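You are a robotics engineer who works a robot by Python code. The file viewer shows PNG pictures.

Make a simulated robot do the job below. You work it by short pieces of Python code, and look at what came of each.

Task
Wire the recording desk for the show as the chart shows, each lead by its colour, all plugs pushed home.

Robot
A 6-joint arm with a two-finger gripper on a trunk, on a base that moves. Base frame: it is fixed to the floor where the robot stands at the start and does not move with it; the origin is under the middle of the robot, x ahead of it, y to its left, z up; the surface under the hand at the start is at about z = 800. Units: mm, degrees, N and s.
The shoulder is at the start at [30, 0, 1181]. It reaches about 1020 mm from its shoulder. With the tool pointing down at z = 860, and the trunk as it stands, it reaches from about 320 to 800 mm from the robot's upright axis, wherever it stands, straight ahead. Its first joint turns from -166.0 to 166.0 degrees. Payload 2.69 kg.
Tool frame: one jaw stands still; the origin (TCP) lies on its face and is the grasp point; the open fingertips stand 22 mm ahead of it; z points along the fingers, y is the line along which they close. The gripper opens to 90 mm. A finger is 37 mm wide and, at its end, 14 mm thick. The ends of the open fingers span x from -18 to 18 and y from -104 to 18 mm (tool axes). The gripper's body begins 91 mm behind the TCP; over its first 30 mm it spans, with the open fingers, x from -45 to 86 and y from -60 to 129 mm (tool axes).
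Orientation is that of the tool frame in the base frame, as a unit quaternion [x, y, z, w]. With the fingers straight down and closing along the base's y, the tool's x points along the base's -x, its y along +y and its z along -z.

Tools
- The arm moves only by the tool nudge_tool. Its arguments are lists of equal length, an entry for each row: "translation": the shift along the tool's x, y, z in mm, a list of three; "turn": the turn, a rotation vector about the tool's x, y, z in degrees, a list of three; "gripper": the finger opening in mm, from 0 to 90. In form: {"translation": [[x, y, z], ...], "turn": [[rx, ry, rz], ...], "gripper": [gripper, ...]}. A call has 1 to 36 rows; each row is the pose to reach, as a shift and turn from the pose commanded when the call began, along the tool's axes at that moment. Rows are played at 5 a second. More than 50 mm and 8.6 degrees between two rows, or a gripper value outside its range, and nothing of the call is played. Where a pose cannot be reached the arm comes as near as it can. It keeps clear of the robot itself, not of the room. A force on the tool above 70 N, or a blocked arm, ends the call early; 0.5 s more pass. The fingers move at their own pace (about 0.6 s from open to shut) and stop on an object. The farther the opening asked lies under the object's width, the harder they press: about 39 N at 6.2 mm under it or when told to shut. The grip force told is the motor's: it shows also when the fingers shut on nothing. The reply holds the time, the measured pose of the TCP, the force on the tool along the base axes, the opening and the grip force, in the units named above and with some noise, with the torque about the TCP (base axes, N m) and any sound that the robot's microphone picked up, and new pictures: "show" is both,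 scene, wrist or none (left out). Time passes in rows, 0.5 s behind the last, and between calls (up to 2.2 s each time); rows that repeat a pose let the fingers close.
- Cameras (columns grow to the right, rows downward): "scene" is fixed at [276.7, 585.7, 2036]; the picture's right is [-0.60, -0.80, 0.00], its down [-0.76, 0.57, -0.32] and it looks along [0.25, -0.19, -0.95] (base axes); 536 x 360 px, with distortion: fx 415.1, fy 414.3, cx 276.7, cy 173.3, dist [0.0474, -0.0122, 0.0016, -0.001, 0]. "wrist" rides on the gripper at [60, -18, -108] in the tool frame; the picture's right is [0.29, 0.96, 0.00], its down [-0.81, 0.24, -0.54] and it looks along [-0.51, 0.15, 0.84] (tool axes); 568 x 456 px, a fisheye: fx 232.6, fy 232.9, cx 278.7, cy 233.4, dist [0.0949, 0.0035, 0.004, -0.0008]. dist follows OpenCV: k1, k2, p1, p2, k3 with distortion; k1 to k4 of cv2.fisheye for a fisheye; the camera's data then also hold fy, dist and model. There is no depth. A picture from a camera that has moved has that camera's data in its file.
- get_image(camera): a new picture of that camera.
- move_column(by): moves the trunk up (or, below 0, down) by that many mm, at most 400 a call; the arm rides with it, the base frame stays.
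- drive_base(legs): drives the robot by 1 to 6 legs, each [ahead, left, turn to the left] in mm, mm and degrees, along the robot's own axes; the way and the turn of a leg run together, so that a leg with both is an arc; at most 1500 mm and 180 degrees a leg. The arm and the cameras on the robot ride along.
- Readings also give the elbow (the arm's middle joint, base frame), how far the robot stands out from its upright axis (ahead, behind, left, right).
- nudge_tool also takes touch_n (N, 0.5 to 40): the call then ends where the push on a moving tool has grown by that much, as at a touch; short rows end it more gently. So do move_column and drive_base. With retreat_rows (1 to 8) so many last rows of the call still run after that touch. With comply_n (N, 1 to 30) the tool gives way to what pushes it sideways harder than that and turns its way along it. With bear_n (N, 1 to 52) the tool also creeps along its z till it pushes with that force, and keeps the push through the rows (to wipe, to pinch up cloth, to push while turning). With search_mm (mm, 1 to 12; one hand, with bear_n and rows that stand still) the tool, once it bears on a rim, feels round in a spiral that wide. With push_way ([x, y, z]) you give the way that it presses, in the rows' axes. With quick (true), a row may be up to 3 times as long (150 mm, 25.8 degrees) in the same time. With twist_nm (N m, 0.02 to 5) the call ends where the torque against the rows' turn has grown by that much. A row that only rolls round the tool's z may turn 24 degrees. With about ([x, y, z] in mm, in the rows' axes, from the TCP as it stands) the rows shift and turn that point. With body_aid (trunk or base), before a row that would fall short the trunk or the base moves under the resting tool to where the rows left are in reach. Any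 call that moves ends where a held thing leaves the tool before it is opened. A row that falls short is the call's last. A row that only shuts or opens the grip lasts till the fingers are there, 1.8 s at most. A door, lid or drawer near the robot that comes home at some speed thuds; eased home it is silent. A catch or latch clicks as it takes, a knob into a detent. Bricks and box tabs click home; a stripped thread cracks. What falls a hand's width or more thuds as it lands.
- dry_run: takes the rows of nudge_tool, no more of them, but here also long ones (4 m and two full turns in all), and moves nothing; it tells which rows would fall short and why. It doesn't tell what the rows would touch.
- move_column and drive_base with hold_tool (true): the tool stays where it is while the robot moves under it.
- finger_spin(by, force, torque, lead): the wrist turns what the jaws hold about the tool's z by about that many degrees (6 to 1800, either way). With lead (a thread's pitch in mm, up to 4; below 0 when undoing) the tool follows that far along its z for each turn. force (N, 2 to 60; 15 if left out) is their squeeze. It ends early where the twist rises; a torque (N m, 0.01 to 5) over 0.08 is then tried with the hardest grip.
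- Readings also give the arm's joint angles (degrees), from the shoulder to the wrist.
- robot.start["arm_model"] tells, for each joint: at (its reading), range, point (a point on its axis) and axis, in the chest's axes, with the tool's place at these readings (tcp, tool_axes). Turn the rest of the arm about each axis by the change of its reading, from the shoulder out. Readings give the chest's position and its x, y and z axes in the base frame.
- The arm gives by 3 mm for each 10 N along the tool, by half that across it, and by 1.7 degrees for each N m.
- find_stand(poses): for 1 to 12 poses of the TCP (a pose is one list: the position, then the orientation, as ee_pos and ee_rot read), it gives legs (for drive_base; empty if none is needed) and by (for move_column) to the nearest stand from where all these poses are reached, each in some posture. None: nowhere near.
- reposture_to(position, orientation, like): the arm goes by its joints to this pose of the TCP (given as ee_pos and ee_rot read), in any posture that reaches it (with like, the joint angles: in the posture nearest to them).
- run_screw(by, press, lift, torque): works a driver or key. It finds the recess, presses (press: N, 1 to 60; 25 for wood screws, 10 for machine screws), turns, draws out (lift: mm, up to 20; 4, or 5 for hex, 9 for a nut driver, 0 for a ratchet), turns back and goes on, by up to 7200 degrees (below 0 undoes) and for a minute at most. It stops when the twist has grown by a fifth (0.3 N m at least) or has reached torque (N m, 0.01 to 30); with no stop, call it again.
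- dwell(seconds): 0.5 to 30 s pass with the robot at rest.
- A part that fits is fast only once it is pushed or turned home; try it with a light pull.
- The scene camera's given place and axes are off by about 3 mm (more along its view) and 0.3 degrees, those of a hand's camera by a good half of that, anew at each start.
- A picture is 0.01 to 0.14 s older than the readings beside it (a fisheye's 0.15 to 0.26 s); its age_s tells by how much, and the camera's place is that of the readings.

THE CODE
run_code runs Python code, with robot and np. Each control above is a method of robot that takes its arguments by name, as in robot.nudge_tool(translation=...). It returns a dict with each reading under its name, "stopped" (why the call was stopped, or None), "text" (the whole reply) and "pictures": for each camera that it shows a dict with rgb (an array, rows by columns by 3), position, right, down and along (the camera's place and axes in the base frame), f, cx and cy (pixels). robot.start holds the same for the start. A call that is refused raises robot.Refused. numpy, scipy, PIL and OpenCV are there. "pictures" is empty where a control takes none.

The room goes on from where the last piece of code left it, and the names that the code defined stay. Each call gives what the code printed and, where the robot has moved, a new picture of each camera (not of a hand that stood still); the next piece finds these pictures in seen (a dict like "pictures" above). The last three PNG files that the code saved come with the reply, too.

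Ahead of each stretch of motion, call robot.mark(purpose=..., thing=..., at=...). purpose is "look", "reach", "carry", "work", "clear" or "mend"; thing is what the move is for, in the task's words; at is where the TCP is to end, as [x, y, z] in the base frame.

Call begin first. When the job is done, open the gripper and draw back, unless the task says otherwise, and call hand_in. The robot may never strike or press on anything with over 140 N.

Request:
begin()

```text
The code runs in /workdir/runs/start0.
time: 0.0
ee_pos: [524.0, 122.2, 1156.2]
ee_rot: [0.001, 1.0, 0.001, 0.0]
wrist_force: [0.5, 0.4, 0.8]
ft_torque: [0.0, -0.01, 0.02]
opening: 89.9
grip_force: 0.0
joint angles: [-13.9, 18.2, 0.0, 102.7, 0.0, 59.0, 13.9]
elbow: [189.9, 37.2, 1554.3]
trunk travel left (down, up): [-249.0, 291.0]
robot x, y, heading: [0.7, -0.9, 0.2]
stands out: [578.0, 270.0, 270.0, 270.0]
chest position: [4.0, 0.8, 1179.5]
chest axes: [[1.0, 0.0, -0.0027], [0.0, 1.0, -0.0005], [0.0027, 0.0005, 1.0]]
at 0 s; pictures: scene, wrist
```

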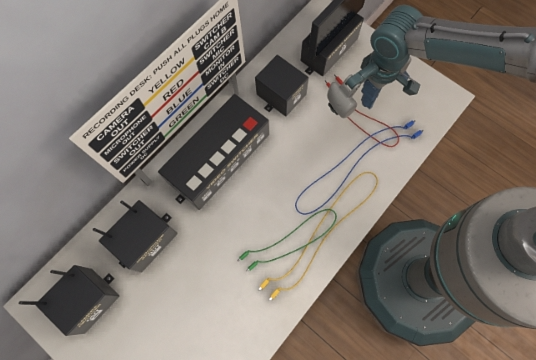

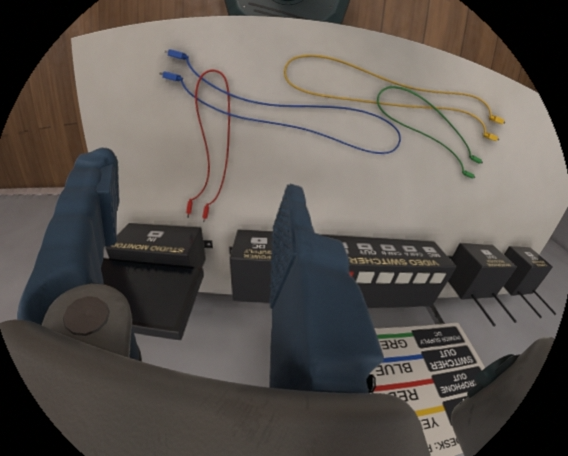

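```python
from PIL import Image
import cv2
print({k:v for k,v in robot.start.items() if k not in('pictures',)})
for k,p in robot.start['pictures'].items():
    print(k,{a:b for a,b in p.items() if a!='rgb'})
def up(rgb,name,box=None,s=3,rot=0):
    im=Image.fromarray(rgb.astype(np.uint8))
    if box: im=im.crop(box)
    im=im.resize((int(im.width*s),int(im.height*s)),Image.LANCZOS)
    if rot: im=im.rotate(rot,expand=True,resample=Image.BICUBIC)
    im.save(name)
S0=robot.start['pictures']['scene'];W0=robot.start['pictures']['wrist']
up(S0['rgb'],'a.png',s=3)
up(W0['rgb'],'b.png',s=3,rot=180)
up(S0['rgb'],'c.png',box=(60,0,270,200),s=5,rot=-35)
```

```text
{'stopped': None, 'text': 'time: 0.0\nee_pos: [524.0, 122.2, 1156.2]\nee_rot: [0.001, 1.0, 0.001, 0.0]\nwrist_force: [0.5, 0.4, 0.8]\nft_torque: [0.0, -0.01, 0.02]\nopening: 89.9\ngrip_force: 0.0\njoint angles: [-13.9, 18.2, 0.0, 102.7, 0.0, 59.0, 13.9]\nelbow: [189.9, 37.2, 1554.3]\ntrunk travel left (down, up): [-249.0, 291.0]\nrobot x, y, heading: [0.7, -0.9, 0.2]\nstands out: [578.0, 270.0, 270.0, 270.0]\nchest position: [4.0, 0.8, 1179.5]\nchest axes: [[1.0, 0.0, -0.0027], [0.0, 1.0, -0.0005], [0.0027, 0.0005, 1.0]]', 'time': 0.0, 'ee_pos': [524.0, 122.2, 1156.2], 'ee_rot': [0.001, 1.0, 0.001, 0.0], 'wrist_force': [0.5, 0.4, 0.8], 'ft_torque': [0.0, -0.01, 0.02], 'opening': 89.9, 'grip_force': 0.0, 'joint angles': [-13.9, 18.2, 0.0, 102.7, 0.0, 59.0, 13.9], 'elbow': [189.9, 37.2, 1554.3], 'trunk travel left (down, up)': [-249.0, 291.0], 'robot x, y, heading': [0.7, -0.9, 0.2], 'stands out': [578.0, 270.0, 270.0, 270.0], 'chest position': [4.0, 0.8, 1179.5], 'chest axes': [[1.0, 0.0, -0.0027], [0.0, 1.0, -0.0005], [0.0027, 0.0005, 1.0]], 'arm_model': {'at': [-13.87, 18.17, 0.0, 102.71, -0.03, 59.03, 13.88], 'range':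 [[-164.0, 164.0], [-84.0, 118.0], [0.0, 0.0], [2.0, 147.0], [-164.0, 164.0], [-115.0, 115.0], [-172.0, 172.0]], 'point': [[27.3, -0.5, -172.4], [26.9, -0.6, 0.7], [63.4, 8.4, 116.5], [185.1, 38.5, 374.2], [304.7, 68.0, 347.0], [517.2, 120.5, 216.9], [517.5, 120.5, 146.9]], 'axis': [[0.0027, 0.0005, -1.0], [-0.2397, 0.9708, -0.0001], [0.0, 0.0, 0.0], [-0.2397, 0.9708, -0.0001], [0.8346, 0.206, -0.511], [-0.24, 0.9708, -0.0006], [0.0043, 0.0004, -1.0]], 'slides': [False, False, False, False, False, False, False], 'tcp': [518.2, 120.6, -21.1], 'tool_axes': [[-1.0, -0.0001, -0.0043], [-0.0001, 1.0, 0.0004], [0.0043, 0.0004, -1.0]]}}
scene {'position': array([ 276.7,  585.7, 2036. ]), 'right': array([-0.6029, -0.7978,  0.    ]), 'down': array([-0.7571,  0.5722, -0.3152]), 'along': array([ 0.2514, -0.19  , -0.949 ]), 'f': 415.1, 'cx': 276.7, 'cy': 173.3, 'fy': 414.3, 'dist': array([ 0.0474, -0.0122,  0.0016, -0.001 ,  0.    ]), 'model': 'radial', 'age_s': 0.104}
wrist {'position': array([ 464.2,  103.9, 1264.3]), 'right': array([-2.892e-01,  9.573e-01, -5.000e-04]), 'down': array([0.809 , 0.2447, 0.5344]), 'along': array([ 0.5117,  0.1541, -0.8452]), 'f': 232.6, 'cx': 278.7, 'cy': 233.4, 'fy': 232.9, 'dist': array([ 0.0949,  0.0035,  0.004 , -0.0008]), 'model': 'fisheye', 'age_s': 0.228}
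at 0 s; pictures: a.png, b.png, c.png
```

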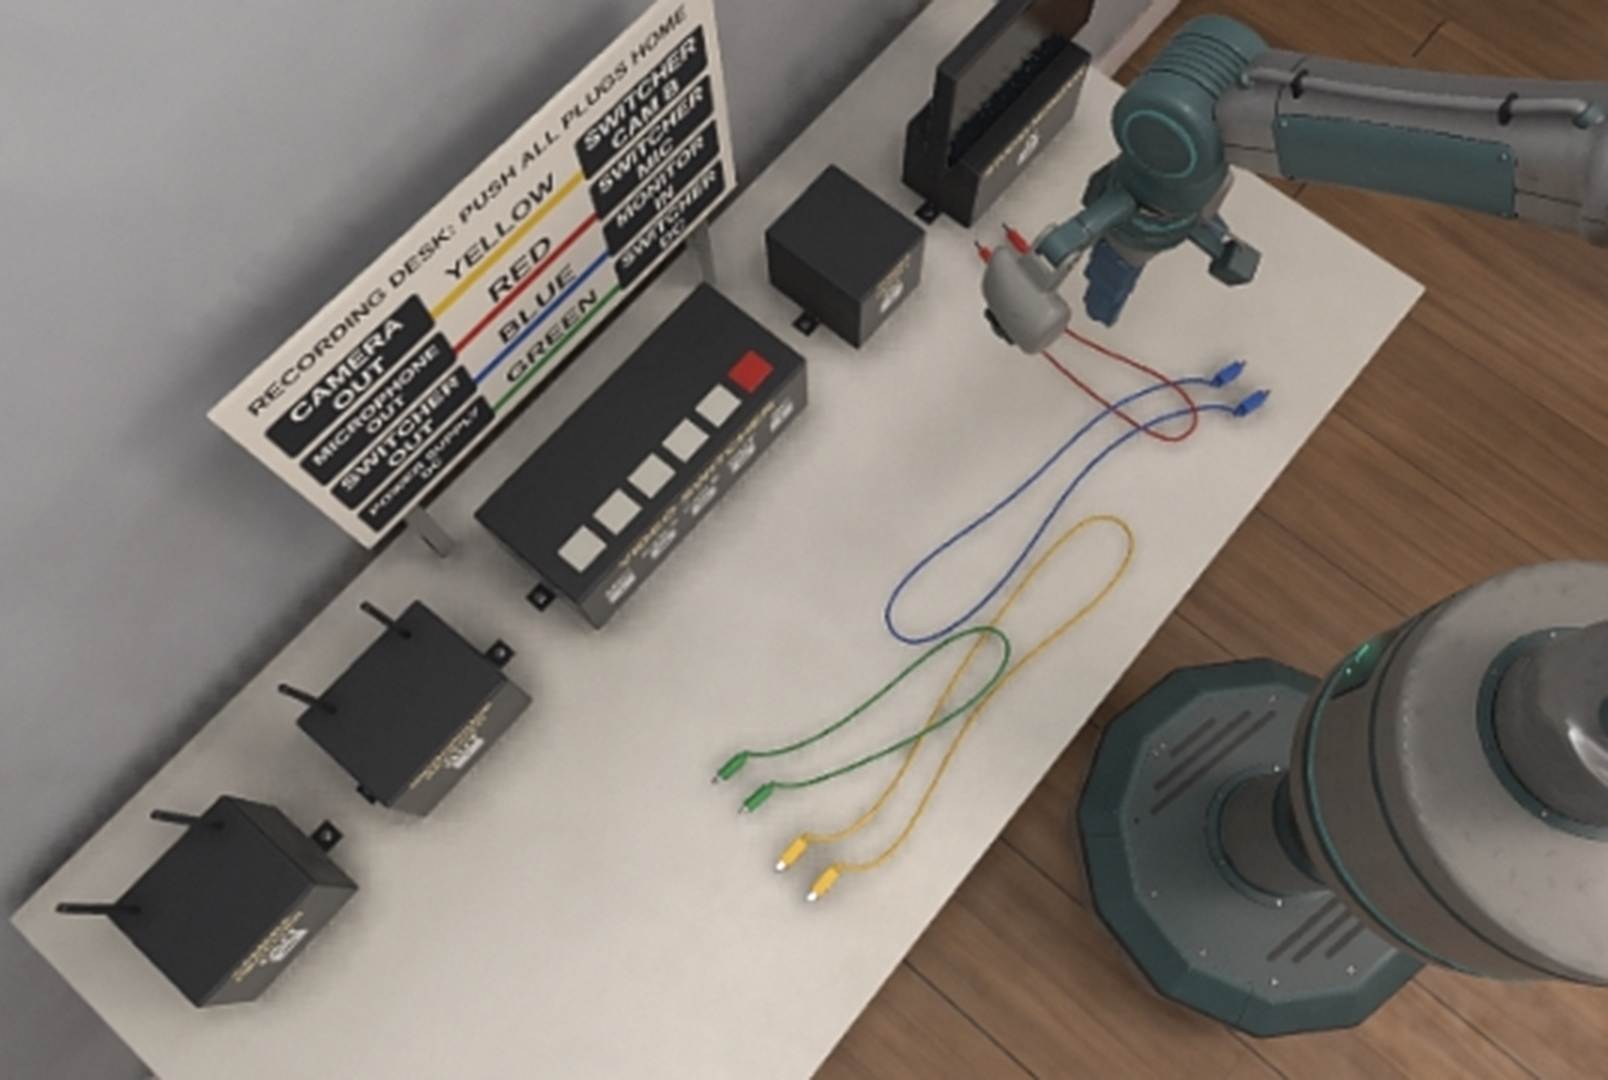

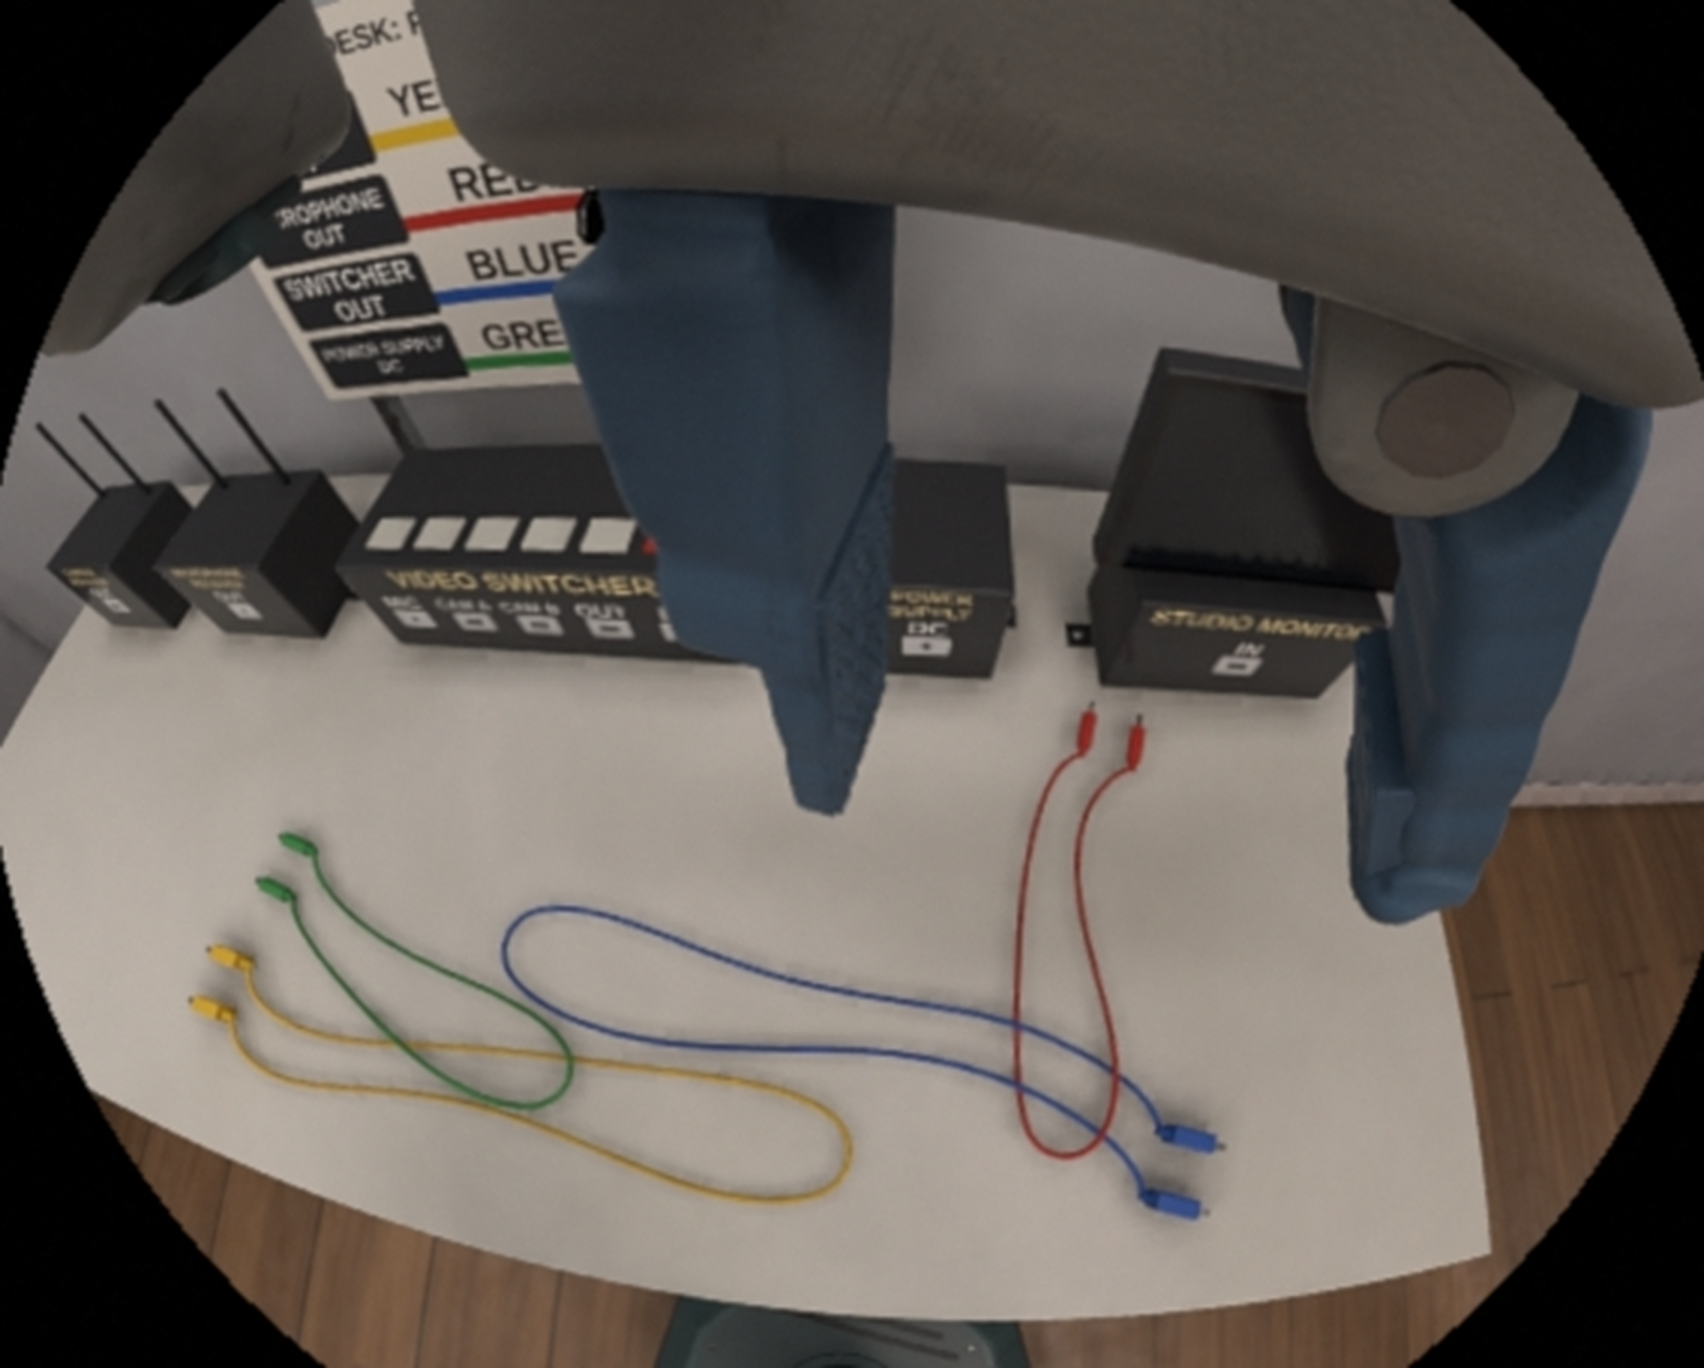

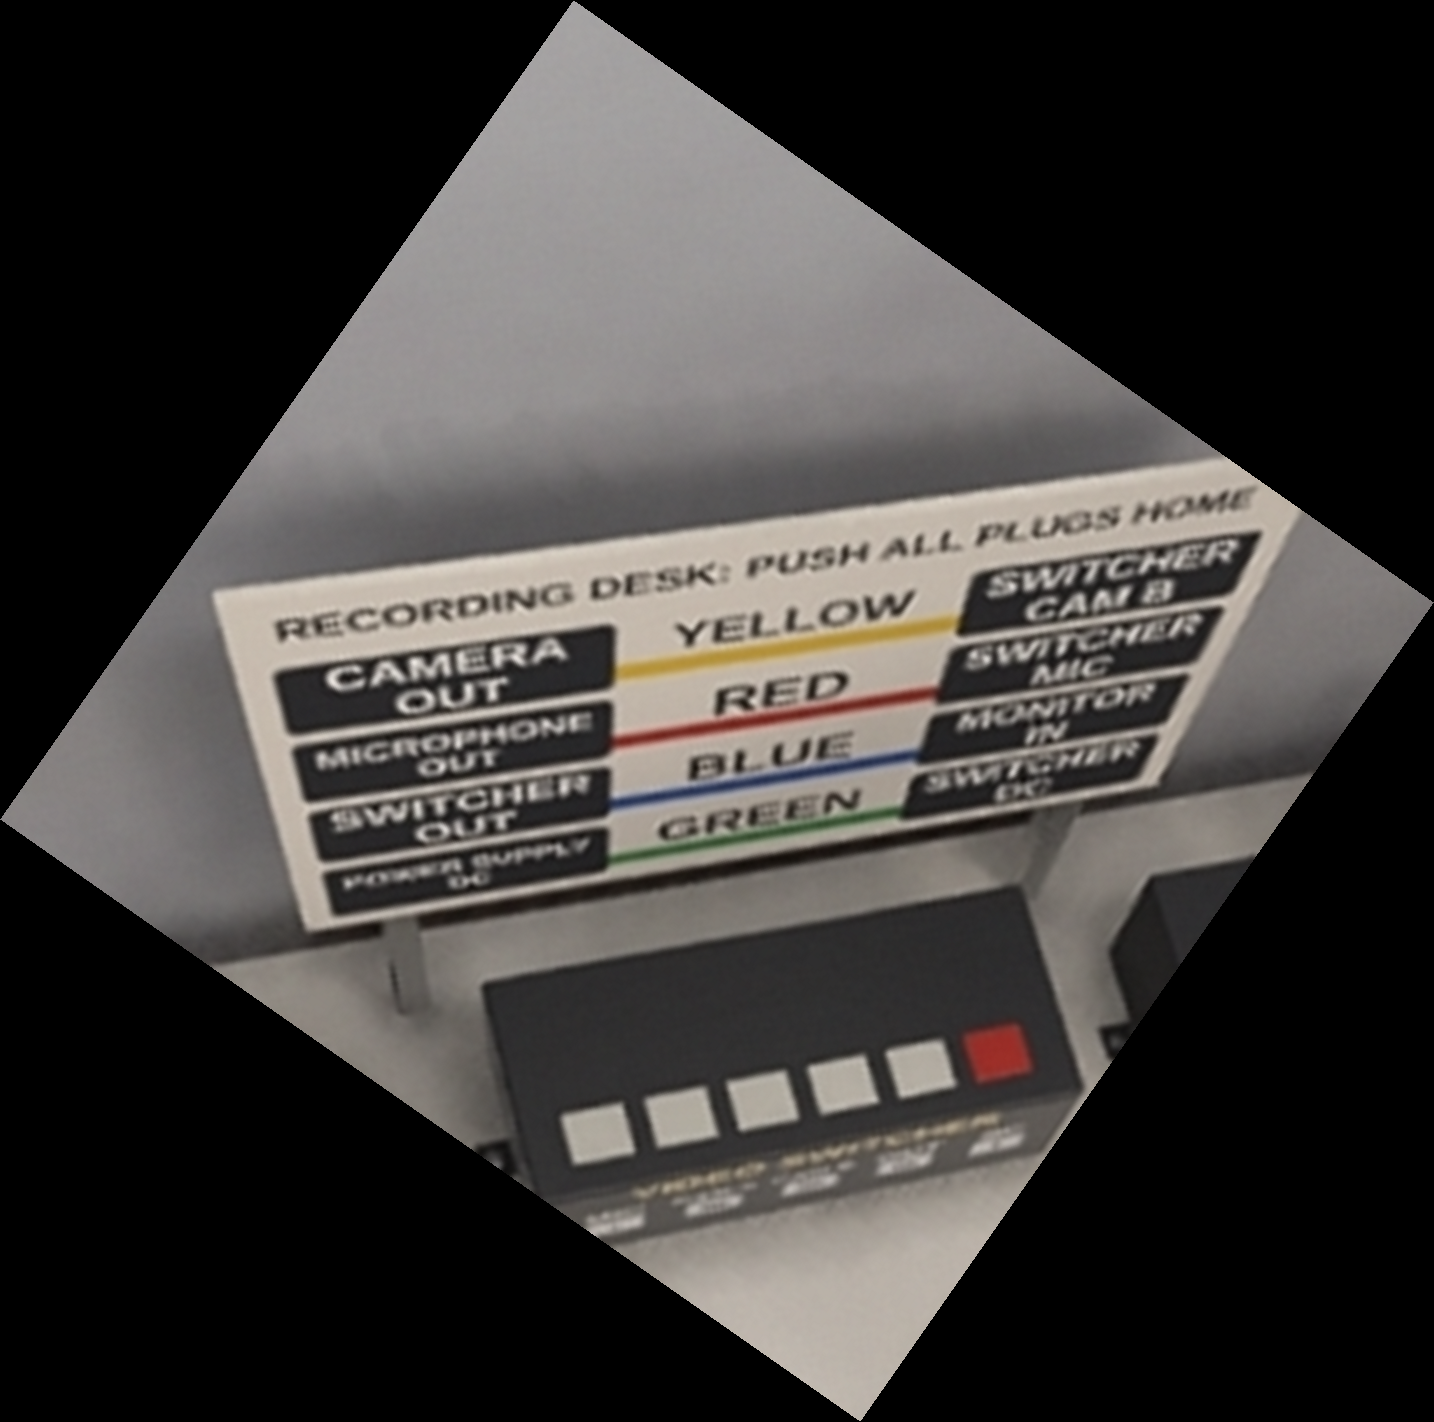

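```python
from scipy.spatial.transform import Rotation as Rot, Slerp
from PIL import ImageDraw
def camR(c): 
    R=np.stack([c['right'],c['down'],c['along']],1).astype(float)
    u,s,vt=np.linalg.svd(R); return u@vt
def K(c): return np.array([[c['f'],0,c['cx']],[0,c['fy'],c['cy']],[0,0,1.]])
def proj(c,P):
    P=np.asarray(P,float); sh=P.shape[:-1]
    q=(P.reshape(-1,3)-c['position'])@camR(c)
    if c['model']=='fisheye':
        r=np.hypot(q[:,0],q[:,1])+1e-12; th=np.arctan2(r,q[:,2]); k=c['dist']
        d=th*(1+k[0]*th**2+k[1]*th**4+k[2]*th**6+k[3]*th**8)
        x=d*q[:,0]/r;y=d*q[:,1]/r
    else:
        a=q[:,0]/q[:,2];b=q[:,1]/q[:,2];k1,k2,p1,p2,k3=c['dist'];r2=a*a+b*b
        m=1+k1*r2+k2*r2**2+k3*r2**3
        x=a*m+2*p1*a*b+p2*(r2+2*a*a);y=b*m+p1*(r2+2*b*b)+2*p2*a*b
    return np.stack([c['f']*x+c['cx'],c['fy']*y+c['cy']],-1).reshape(sh+(2,))
def ray(c,uv):
    p=np.array([[uv]],float)
    if c['model']=='fisheye':
        x=(uv[0]-c['cx'])/c['f'];y=(uv[1]-c['cy'])/c['fy'];d=np.hypot(x,y)+1e-12;k=c['dist'];th=d
        for i in range(30):
            th-= (th*(1+k[0]*th**2+k[1]*th**4+k[2]*th**6+k[3]*th**8)-d)/(1+3*k[0]*th**2+5*k[1]*th**4+7*k[2]*th**6+9*k[3]*th**8)
        v=np.array([np.sin(th)*x/d,np.sin(th)*y/d,np.cos(th)])
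    else:
        n=cv2.undistortPoints(p,K(c),np.array(c['dist'],float))[0,0]; v=np.array([n[0],n[1],1.])
    v=camR(c)@v; return v/np.linalg.norm(v)
def onz(c,uv,z):
    d=ray(c,uv); return c['position']+d*(z-c['position'][2])/d[2]
def onplane(c,uv,p0,n):
    d=ray(c,uv); n=np.array(n,float); return c['position']+d*((np.array(p0)-c['position'])@n)/(d@n)
def tri(obs):
    A=np.zeros((3,3));b=np.zeros(3)
    for c,uv in obs:
        d=ray(c,uv);M=np.eye(3)-np.outer(d,d);A+=M;b+=M@c['position']
    P=np.linalg.solve(A,b)
    return P,[float(np.round(np.linalg.norm(proj(c,P)-uv),2)) for c,uv in obs]
def avg(cam,n=6):
    L=[robot.get_image(camera=cam)['pictures'][cam] for i in range(n)]
    c=dict(L[-1]); c['rgb']=np.mean([l['rgb'].astype(np.float32) for l in L],0)
    for k in('position','right','down','along'): c[k]=np.mean([l[k] for l in L],0)
    return c
def ortho(c,o,ex,ey,xr,yr,s,name=None,grid=None,gain=1):
    # picture: right=ex, up=ey
    xs=np.arange(xr[0],xr[1],1/s);ys=np.arange(yr[1],yr[0],-1/s)
    X,Y=np.meshgrid(xs,ys)
    P=np.array(o,float)+X[...,None]*np.array(ex,float)+Y[...,None]*np.array(ey,float)
    uv=proj(c,P).astype(np.float32)
    im=cv2.remap(c['rgb'].astype(np.float32),uv[...,0],uv[...,1],cv2.INTER_CUBIC)
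    im=Image.fromarray(np.clip(im*gain,0,255).astype(np.uint8))
    if grid:
        d=ImageDraw.Draw(im,'RGBA')
        for x in np.arange(np.ceil(xr[0]/grid)*grid,xr[1],grid):
            d.line([((x-xr[0])*s,0),((x-xr[0])*s,im.height)],fill=(0,255,255,70)); d.text(((x-xr[0])*s+2,2),'%g'%x,fill=(255,0,255,255))
        for y in np.arange(np.ceil(yr[0]/grid)*grid,yr[1],grid):
            d.line([(0,(yr[1]-y)*s),(im.width,(yr[1]-y)*s)],fill=(0,255,255,70)); d.text((2,(yr[1]-y)*s+2),'%g'%y,fill=(255,0,255,255))
    if name: im.save(name)
    return im
np.set_printoptions(precision=2,suppress=True)
S0=avg('scene',8);W0=avg('wrist',8)
print(robot.get_image(camera='scene')['text'])
ortho(S0,[0,0,805],[0,-1,0],[1,0,0],(-900,500),(200,1000),1.2,'a.png',50)
ortho(W0,[0,0,805],[0,-1,0],[1,0,0],(-900,500),(200,1000),1.2,'b.png',50)
up(W0['rgb'],'c.png',box=(330,225,560,310),s=7,rot=180)
```

```text
taken
at 0 s; pictures: a.png, b.png, c.png
```

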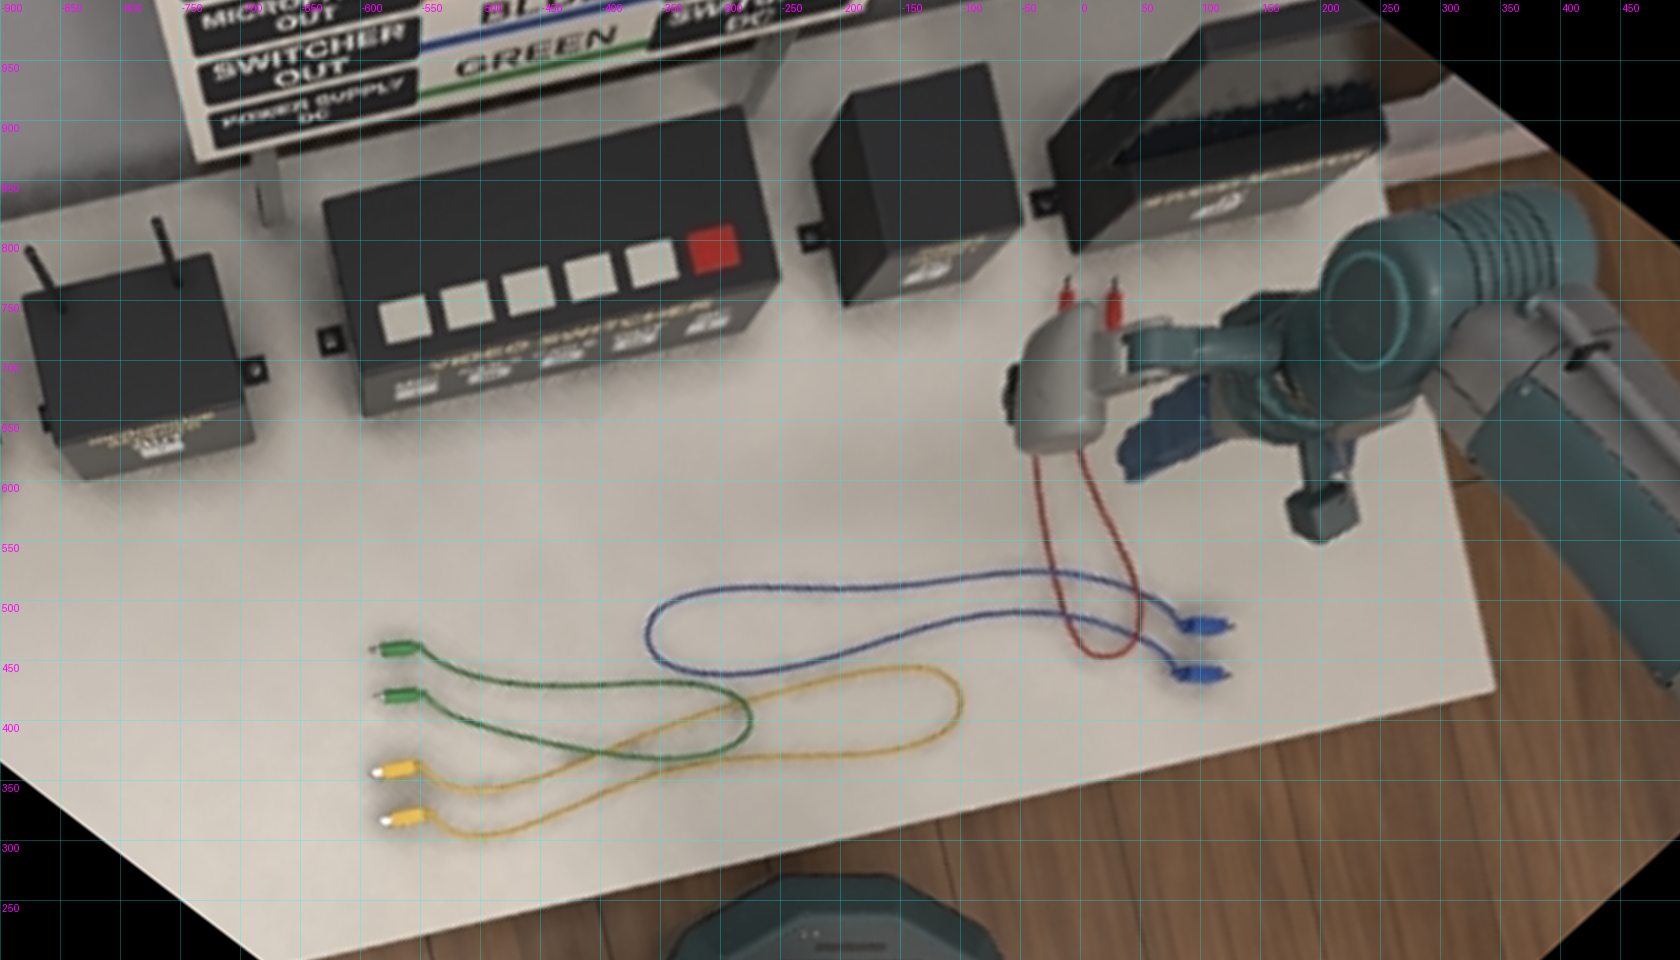

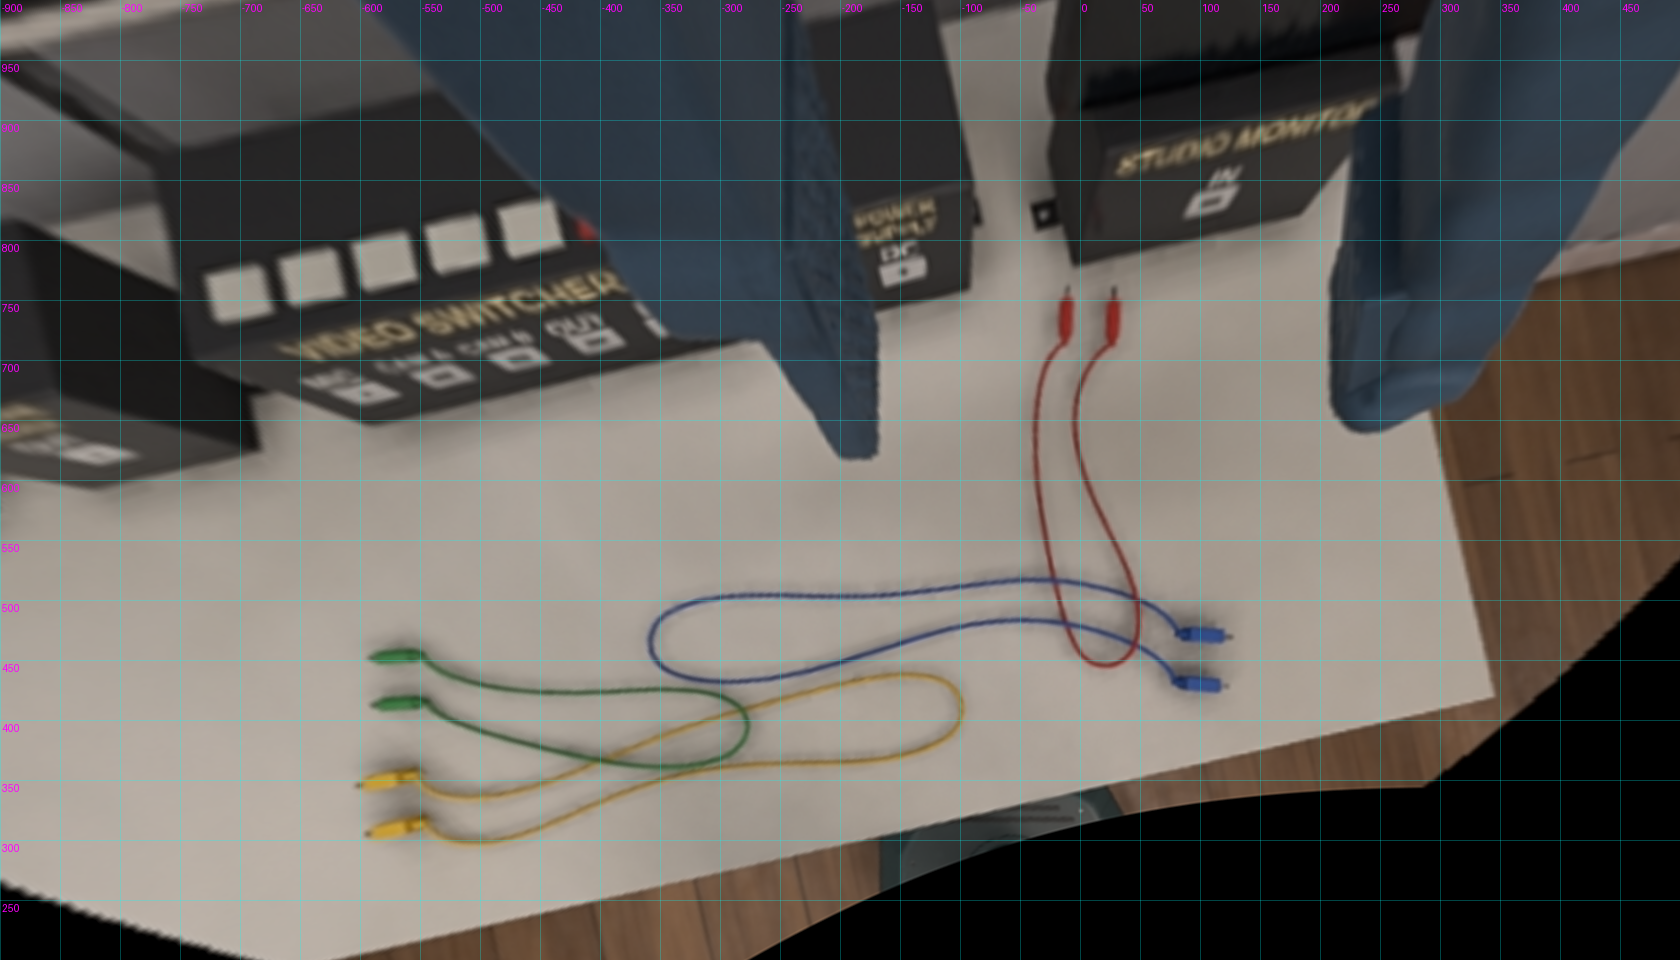

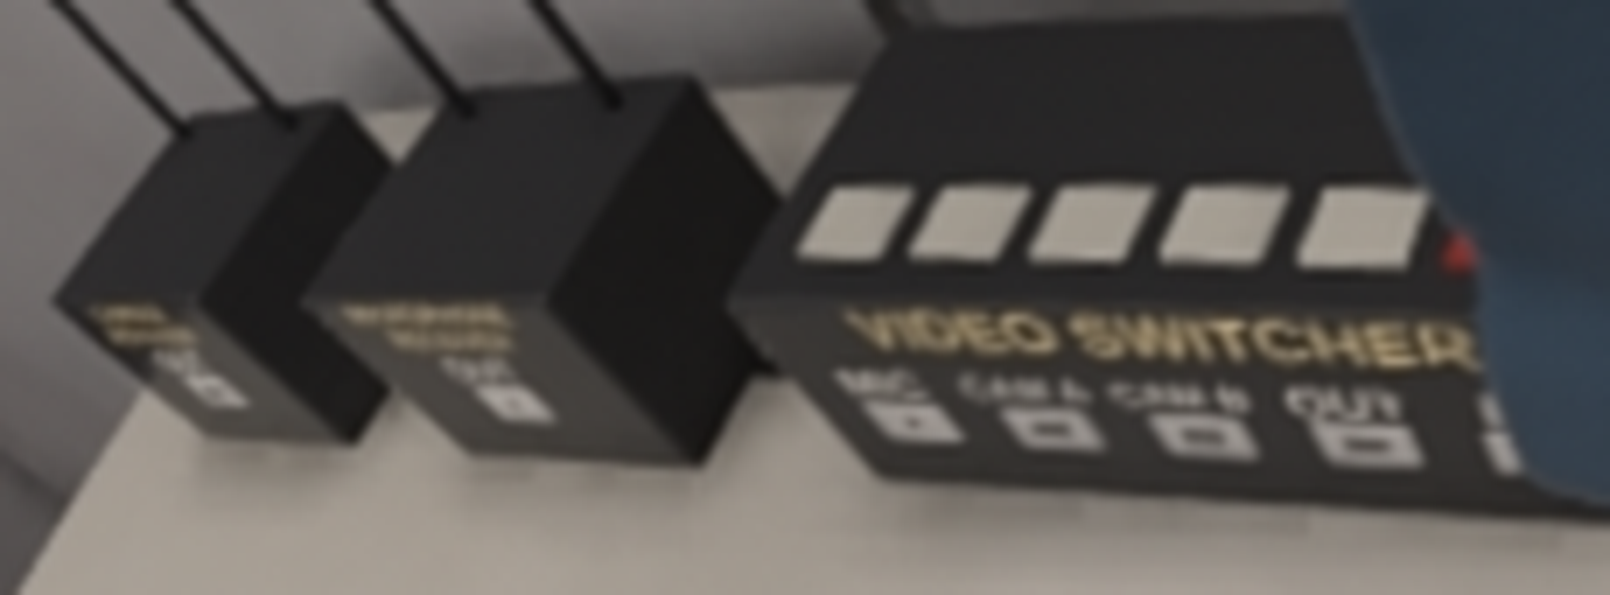

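```python
st=robot.start
R0=Rot.from_quat(st['ee_rot']).as_matrix();p0=np.array(st['ee_pos'])
a=ortho(W0,p0+R0@[0,-90,0],-R0[:,0],-R0[:,2],(-50,50),(-40,90),6,None,10,gain=1.8)
b=ortho(W0,p0+R0@[0,0,0],-R0[:,0],-R0[:,2],(-50,50),(-40,90),6,None,10,gain=1.8)
def cat(L,name):
    W=sum(i.width for i in L);H=max(i.height for i in L);o=Image.new('RGB',(W,H));x=0
    for i in L:o.paste(i,(x,0));x+=i.width
    o.save(name)
cat([a,b],'a.png')
def crop(c,box,s,gain=1,ticks=10):
    im=Image.fromarray(np.clip(c['rgb']*gain,0,255).astype(np.uint8)).crop(box)
    im=im.resize((int(im.width*s),int(im.height*s)),Image.BICUBIC)
    d=ImageDraw.Draw(im,'RGBA')
    if ticks:
        for x in range(-(-box[0]//ticks)*ticks,box[2],ticks):
            X=(x-box[0]+.5)*s; d.line([(X,0),(X,im.height)],fill=(0,255,255,45)); d.text((X+2,2),str(x),fill=(255,0,255,255))
        for y in range(-(-box[1]//ticks)*ticks,box[3],ticks):
            Y=(y-box[1]+.5)*s; d.line([(0,Y),(im.width,Y)],fill=(0,255,255,45)); d.text((2,Y+2),str(y),fill=(255,0,255,255))
    return im
cat([crop(W0,(150,40,240,130),7),crop(W0,(175,185,225,235),10),crop(W0,(450,105,520,190),8)],'b.png')
cat([crop(S0,(310,30,430,150),7,1.3),crop(S0,(230,240,300,310),10)],'c.png')
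```

```text
at 0 s; pictures: a.png, b.png, c.png
```

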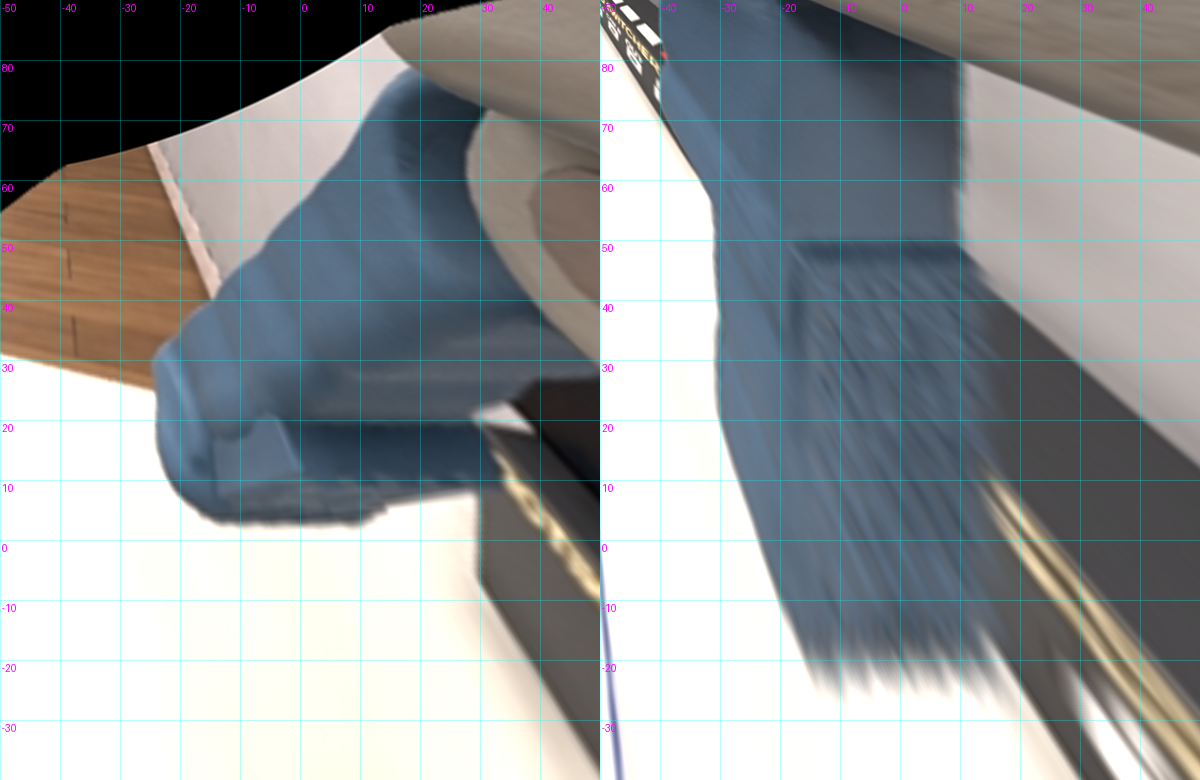

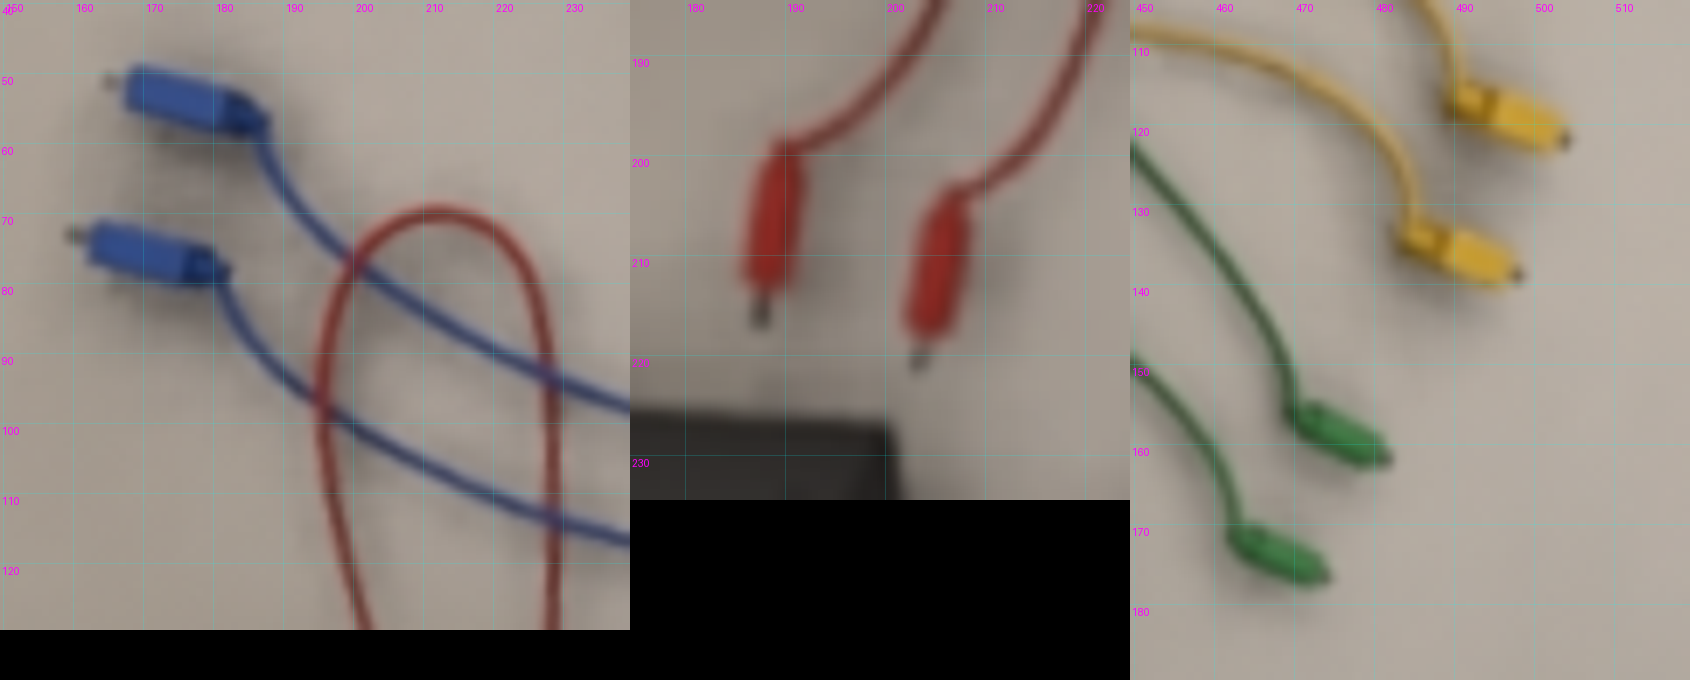

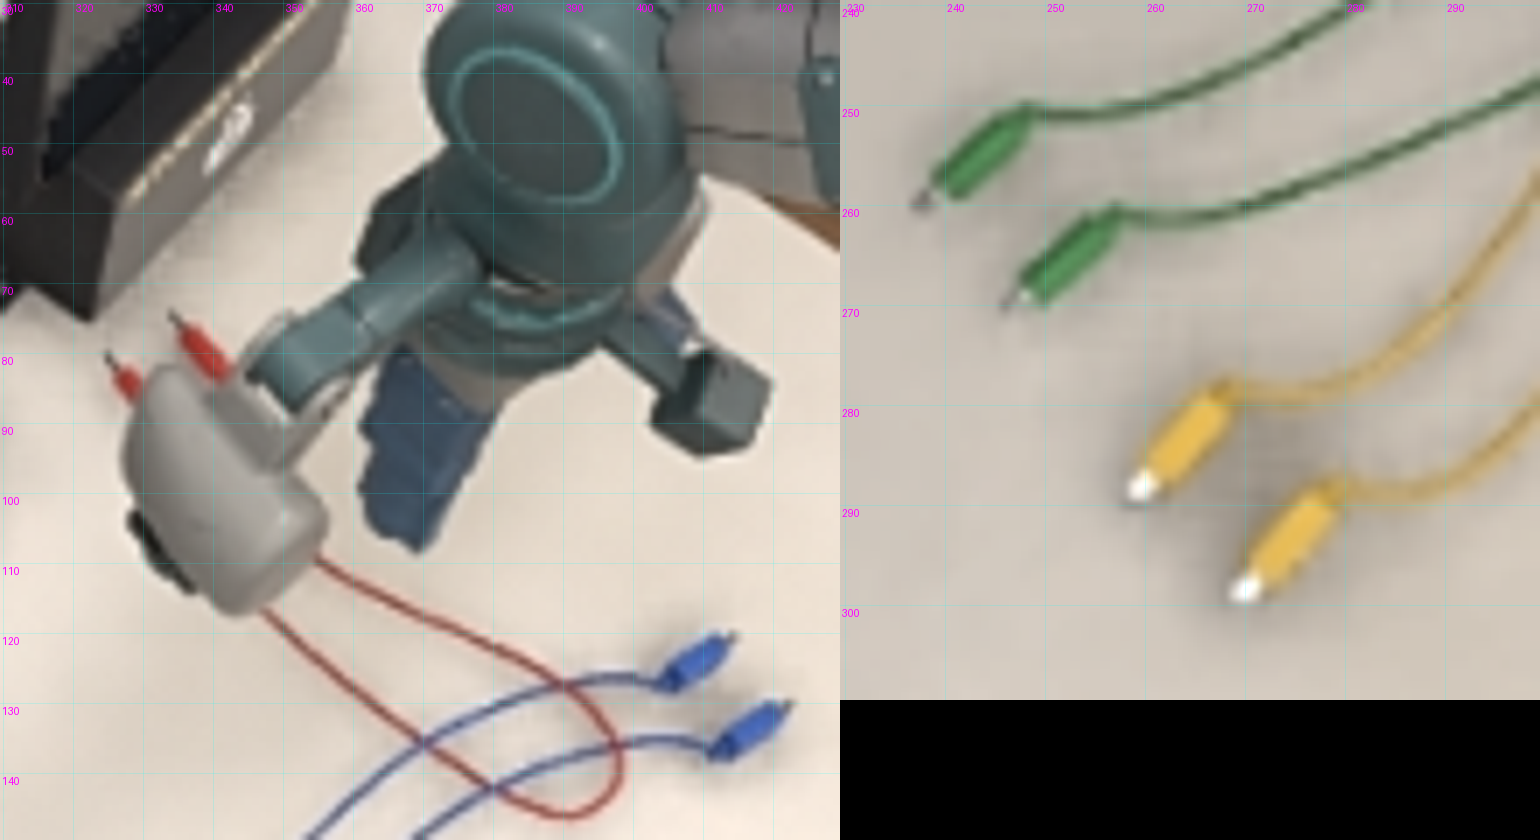

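```python
cat([crop(W0,(105,215,285,285),9,1.6)],'a.png')
cat([crop(W0,(340,230,560,290),8,1.6)],'b.png')
cat([crop(S0,(40,100,320,345),6,1.4)],'c.png')
```

```text
at 0 s; pictures: a.png, b.png, c.png
```

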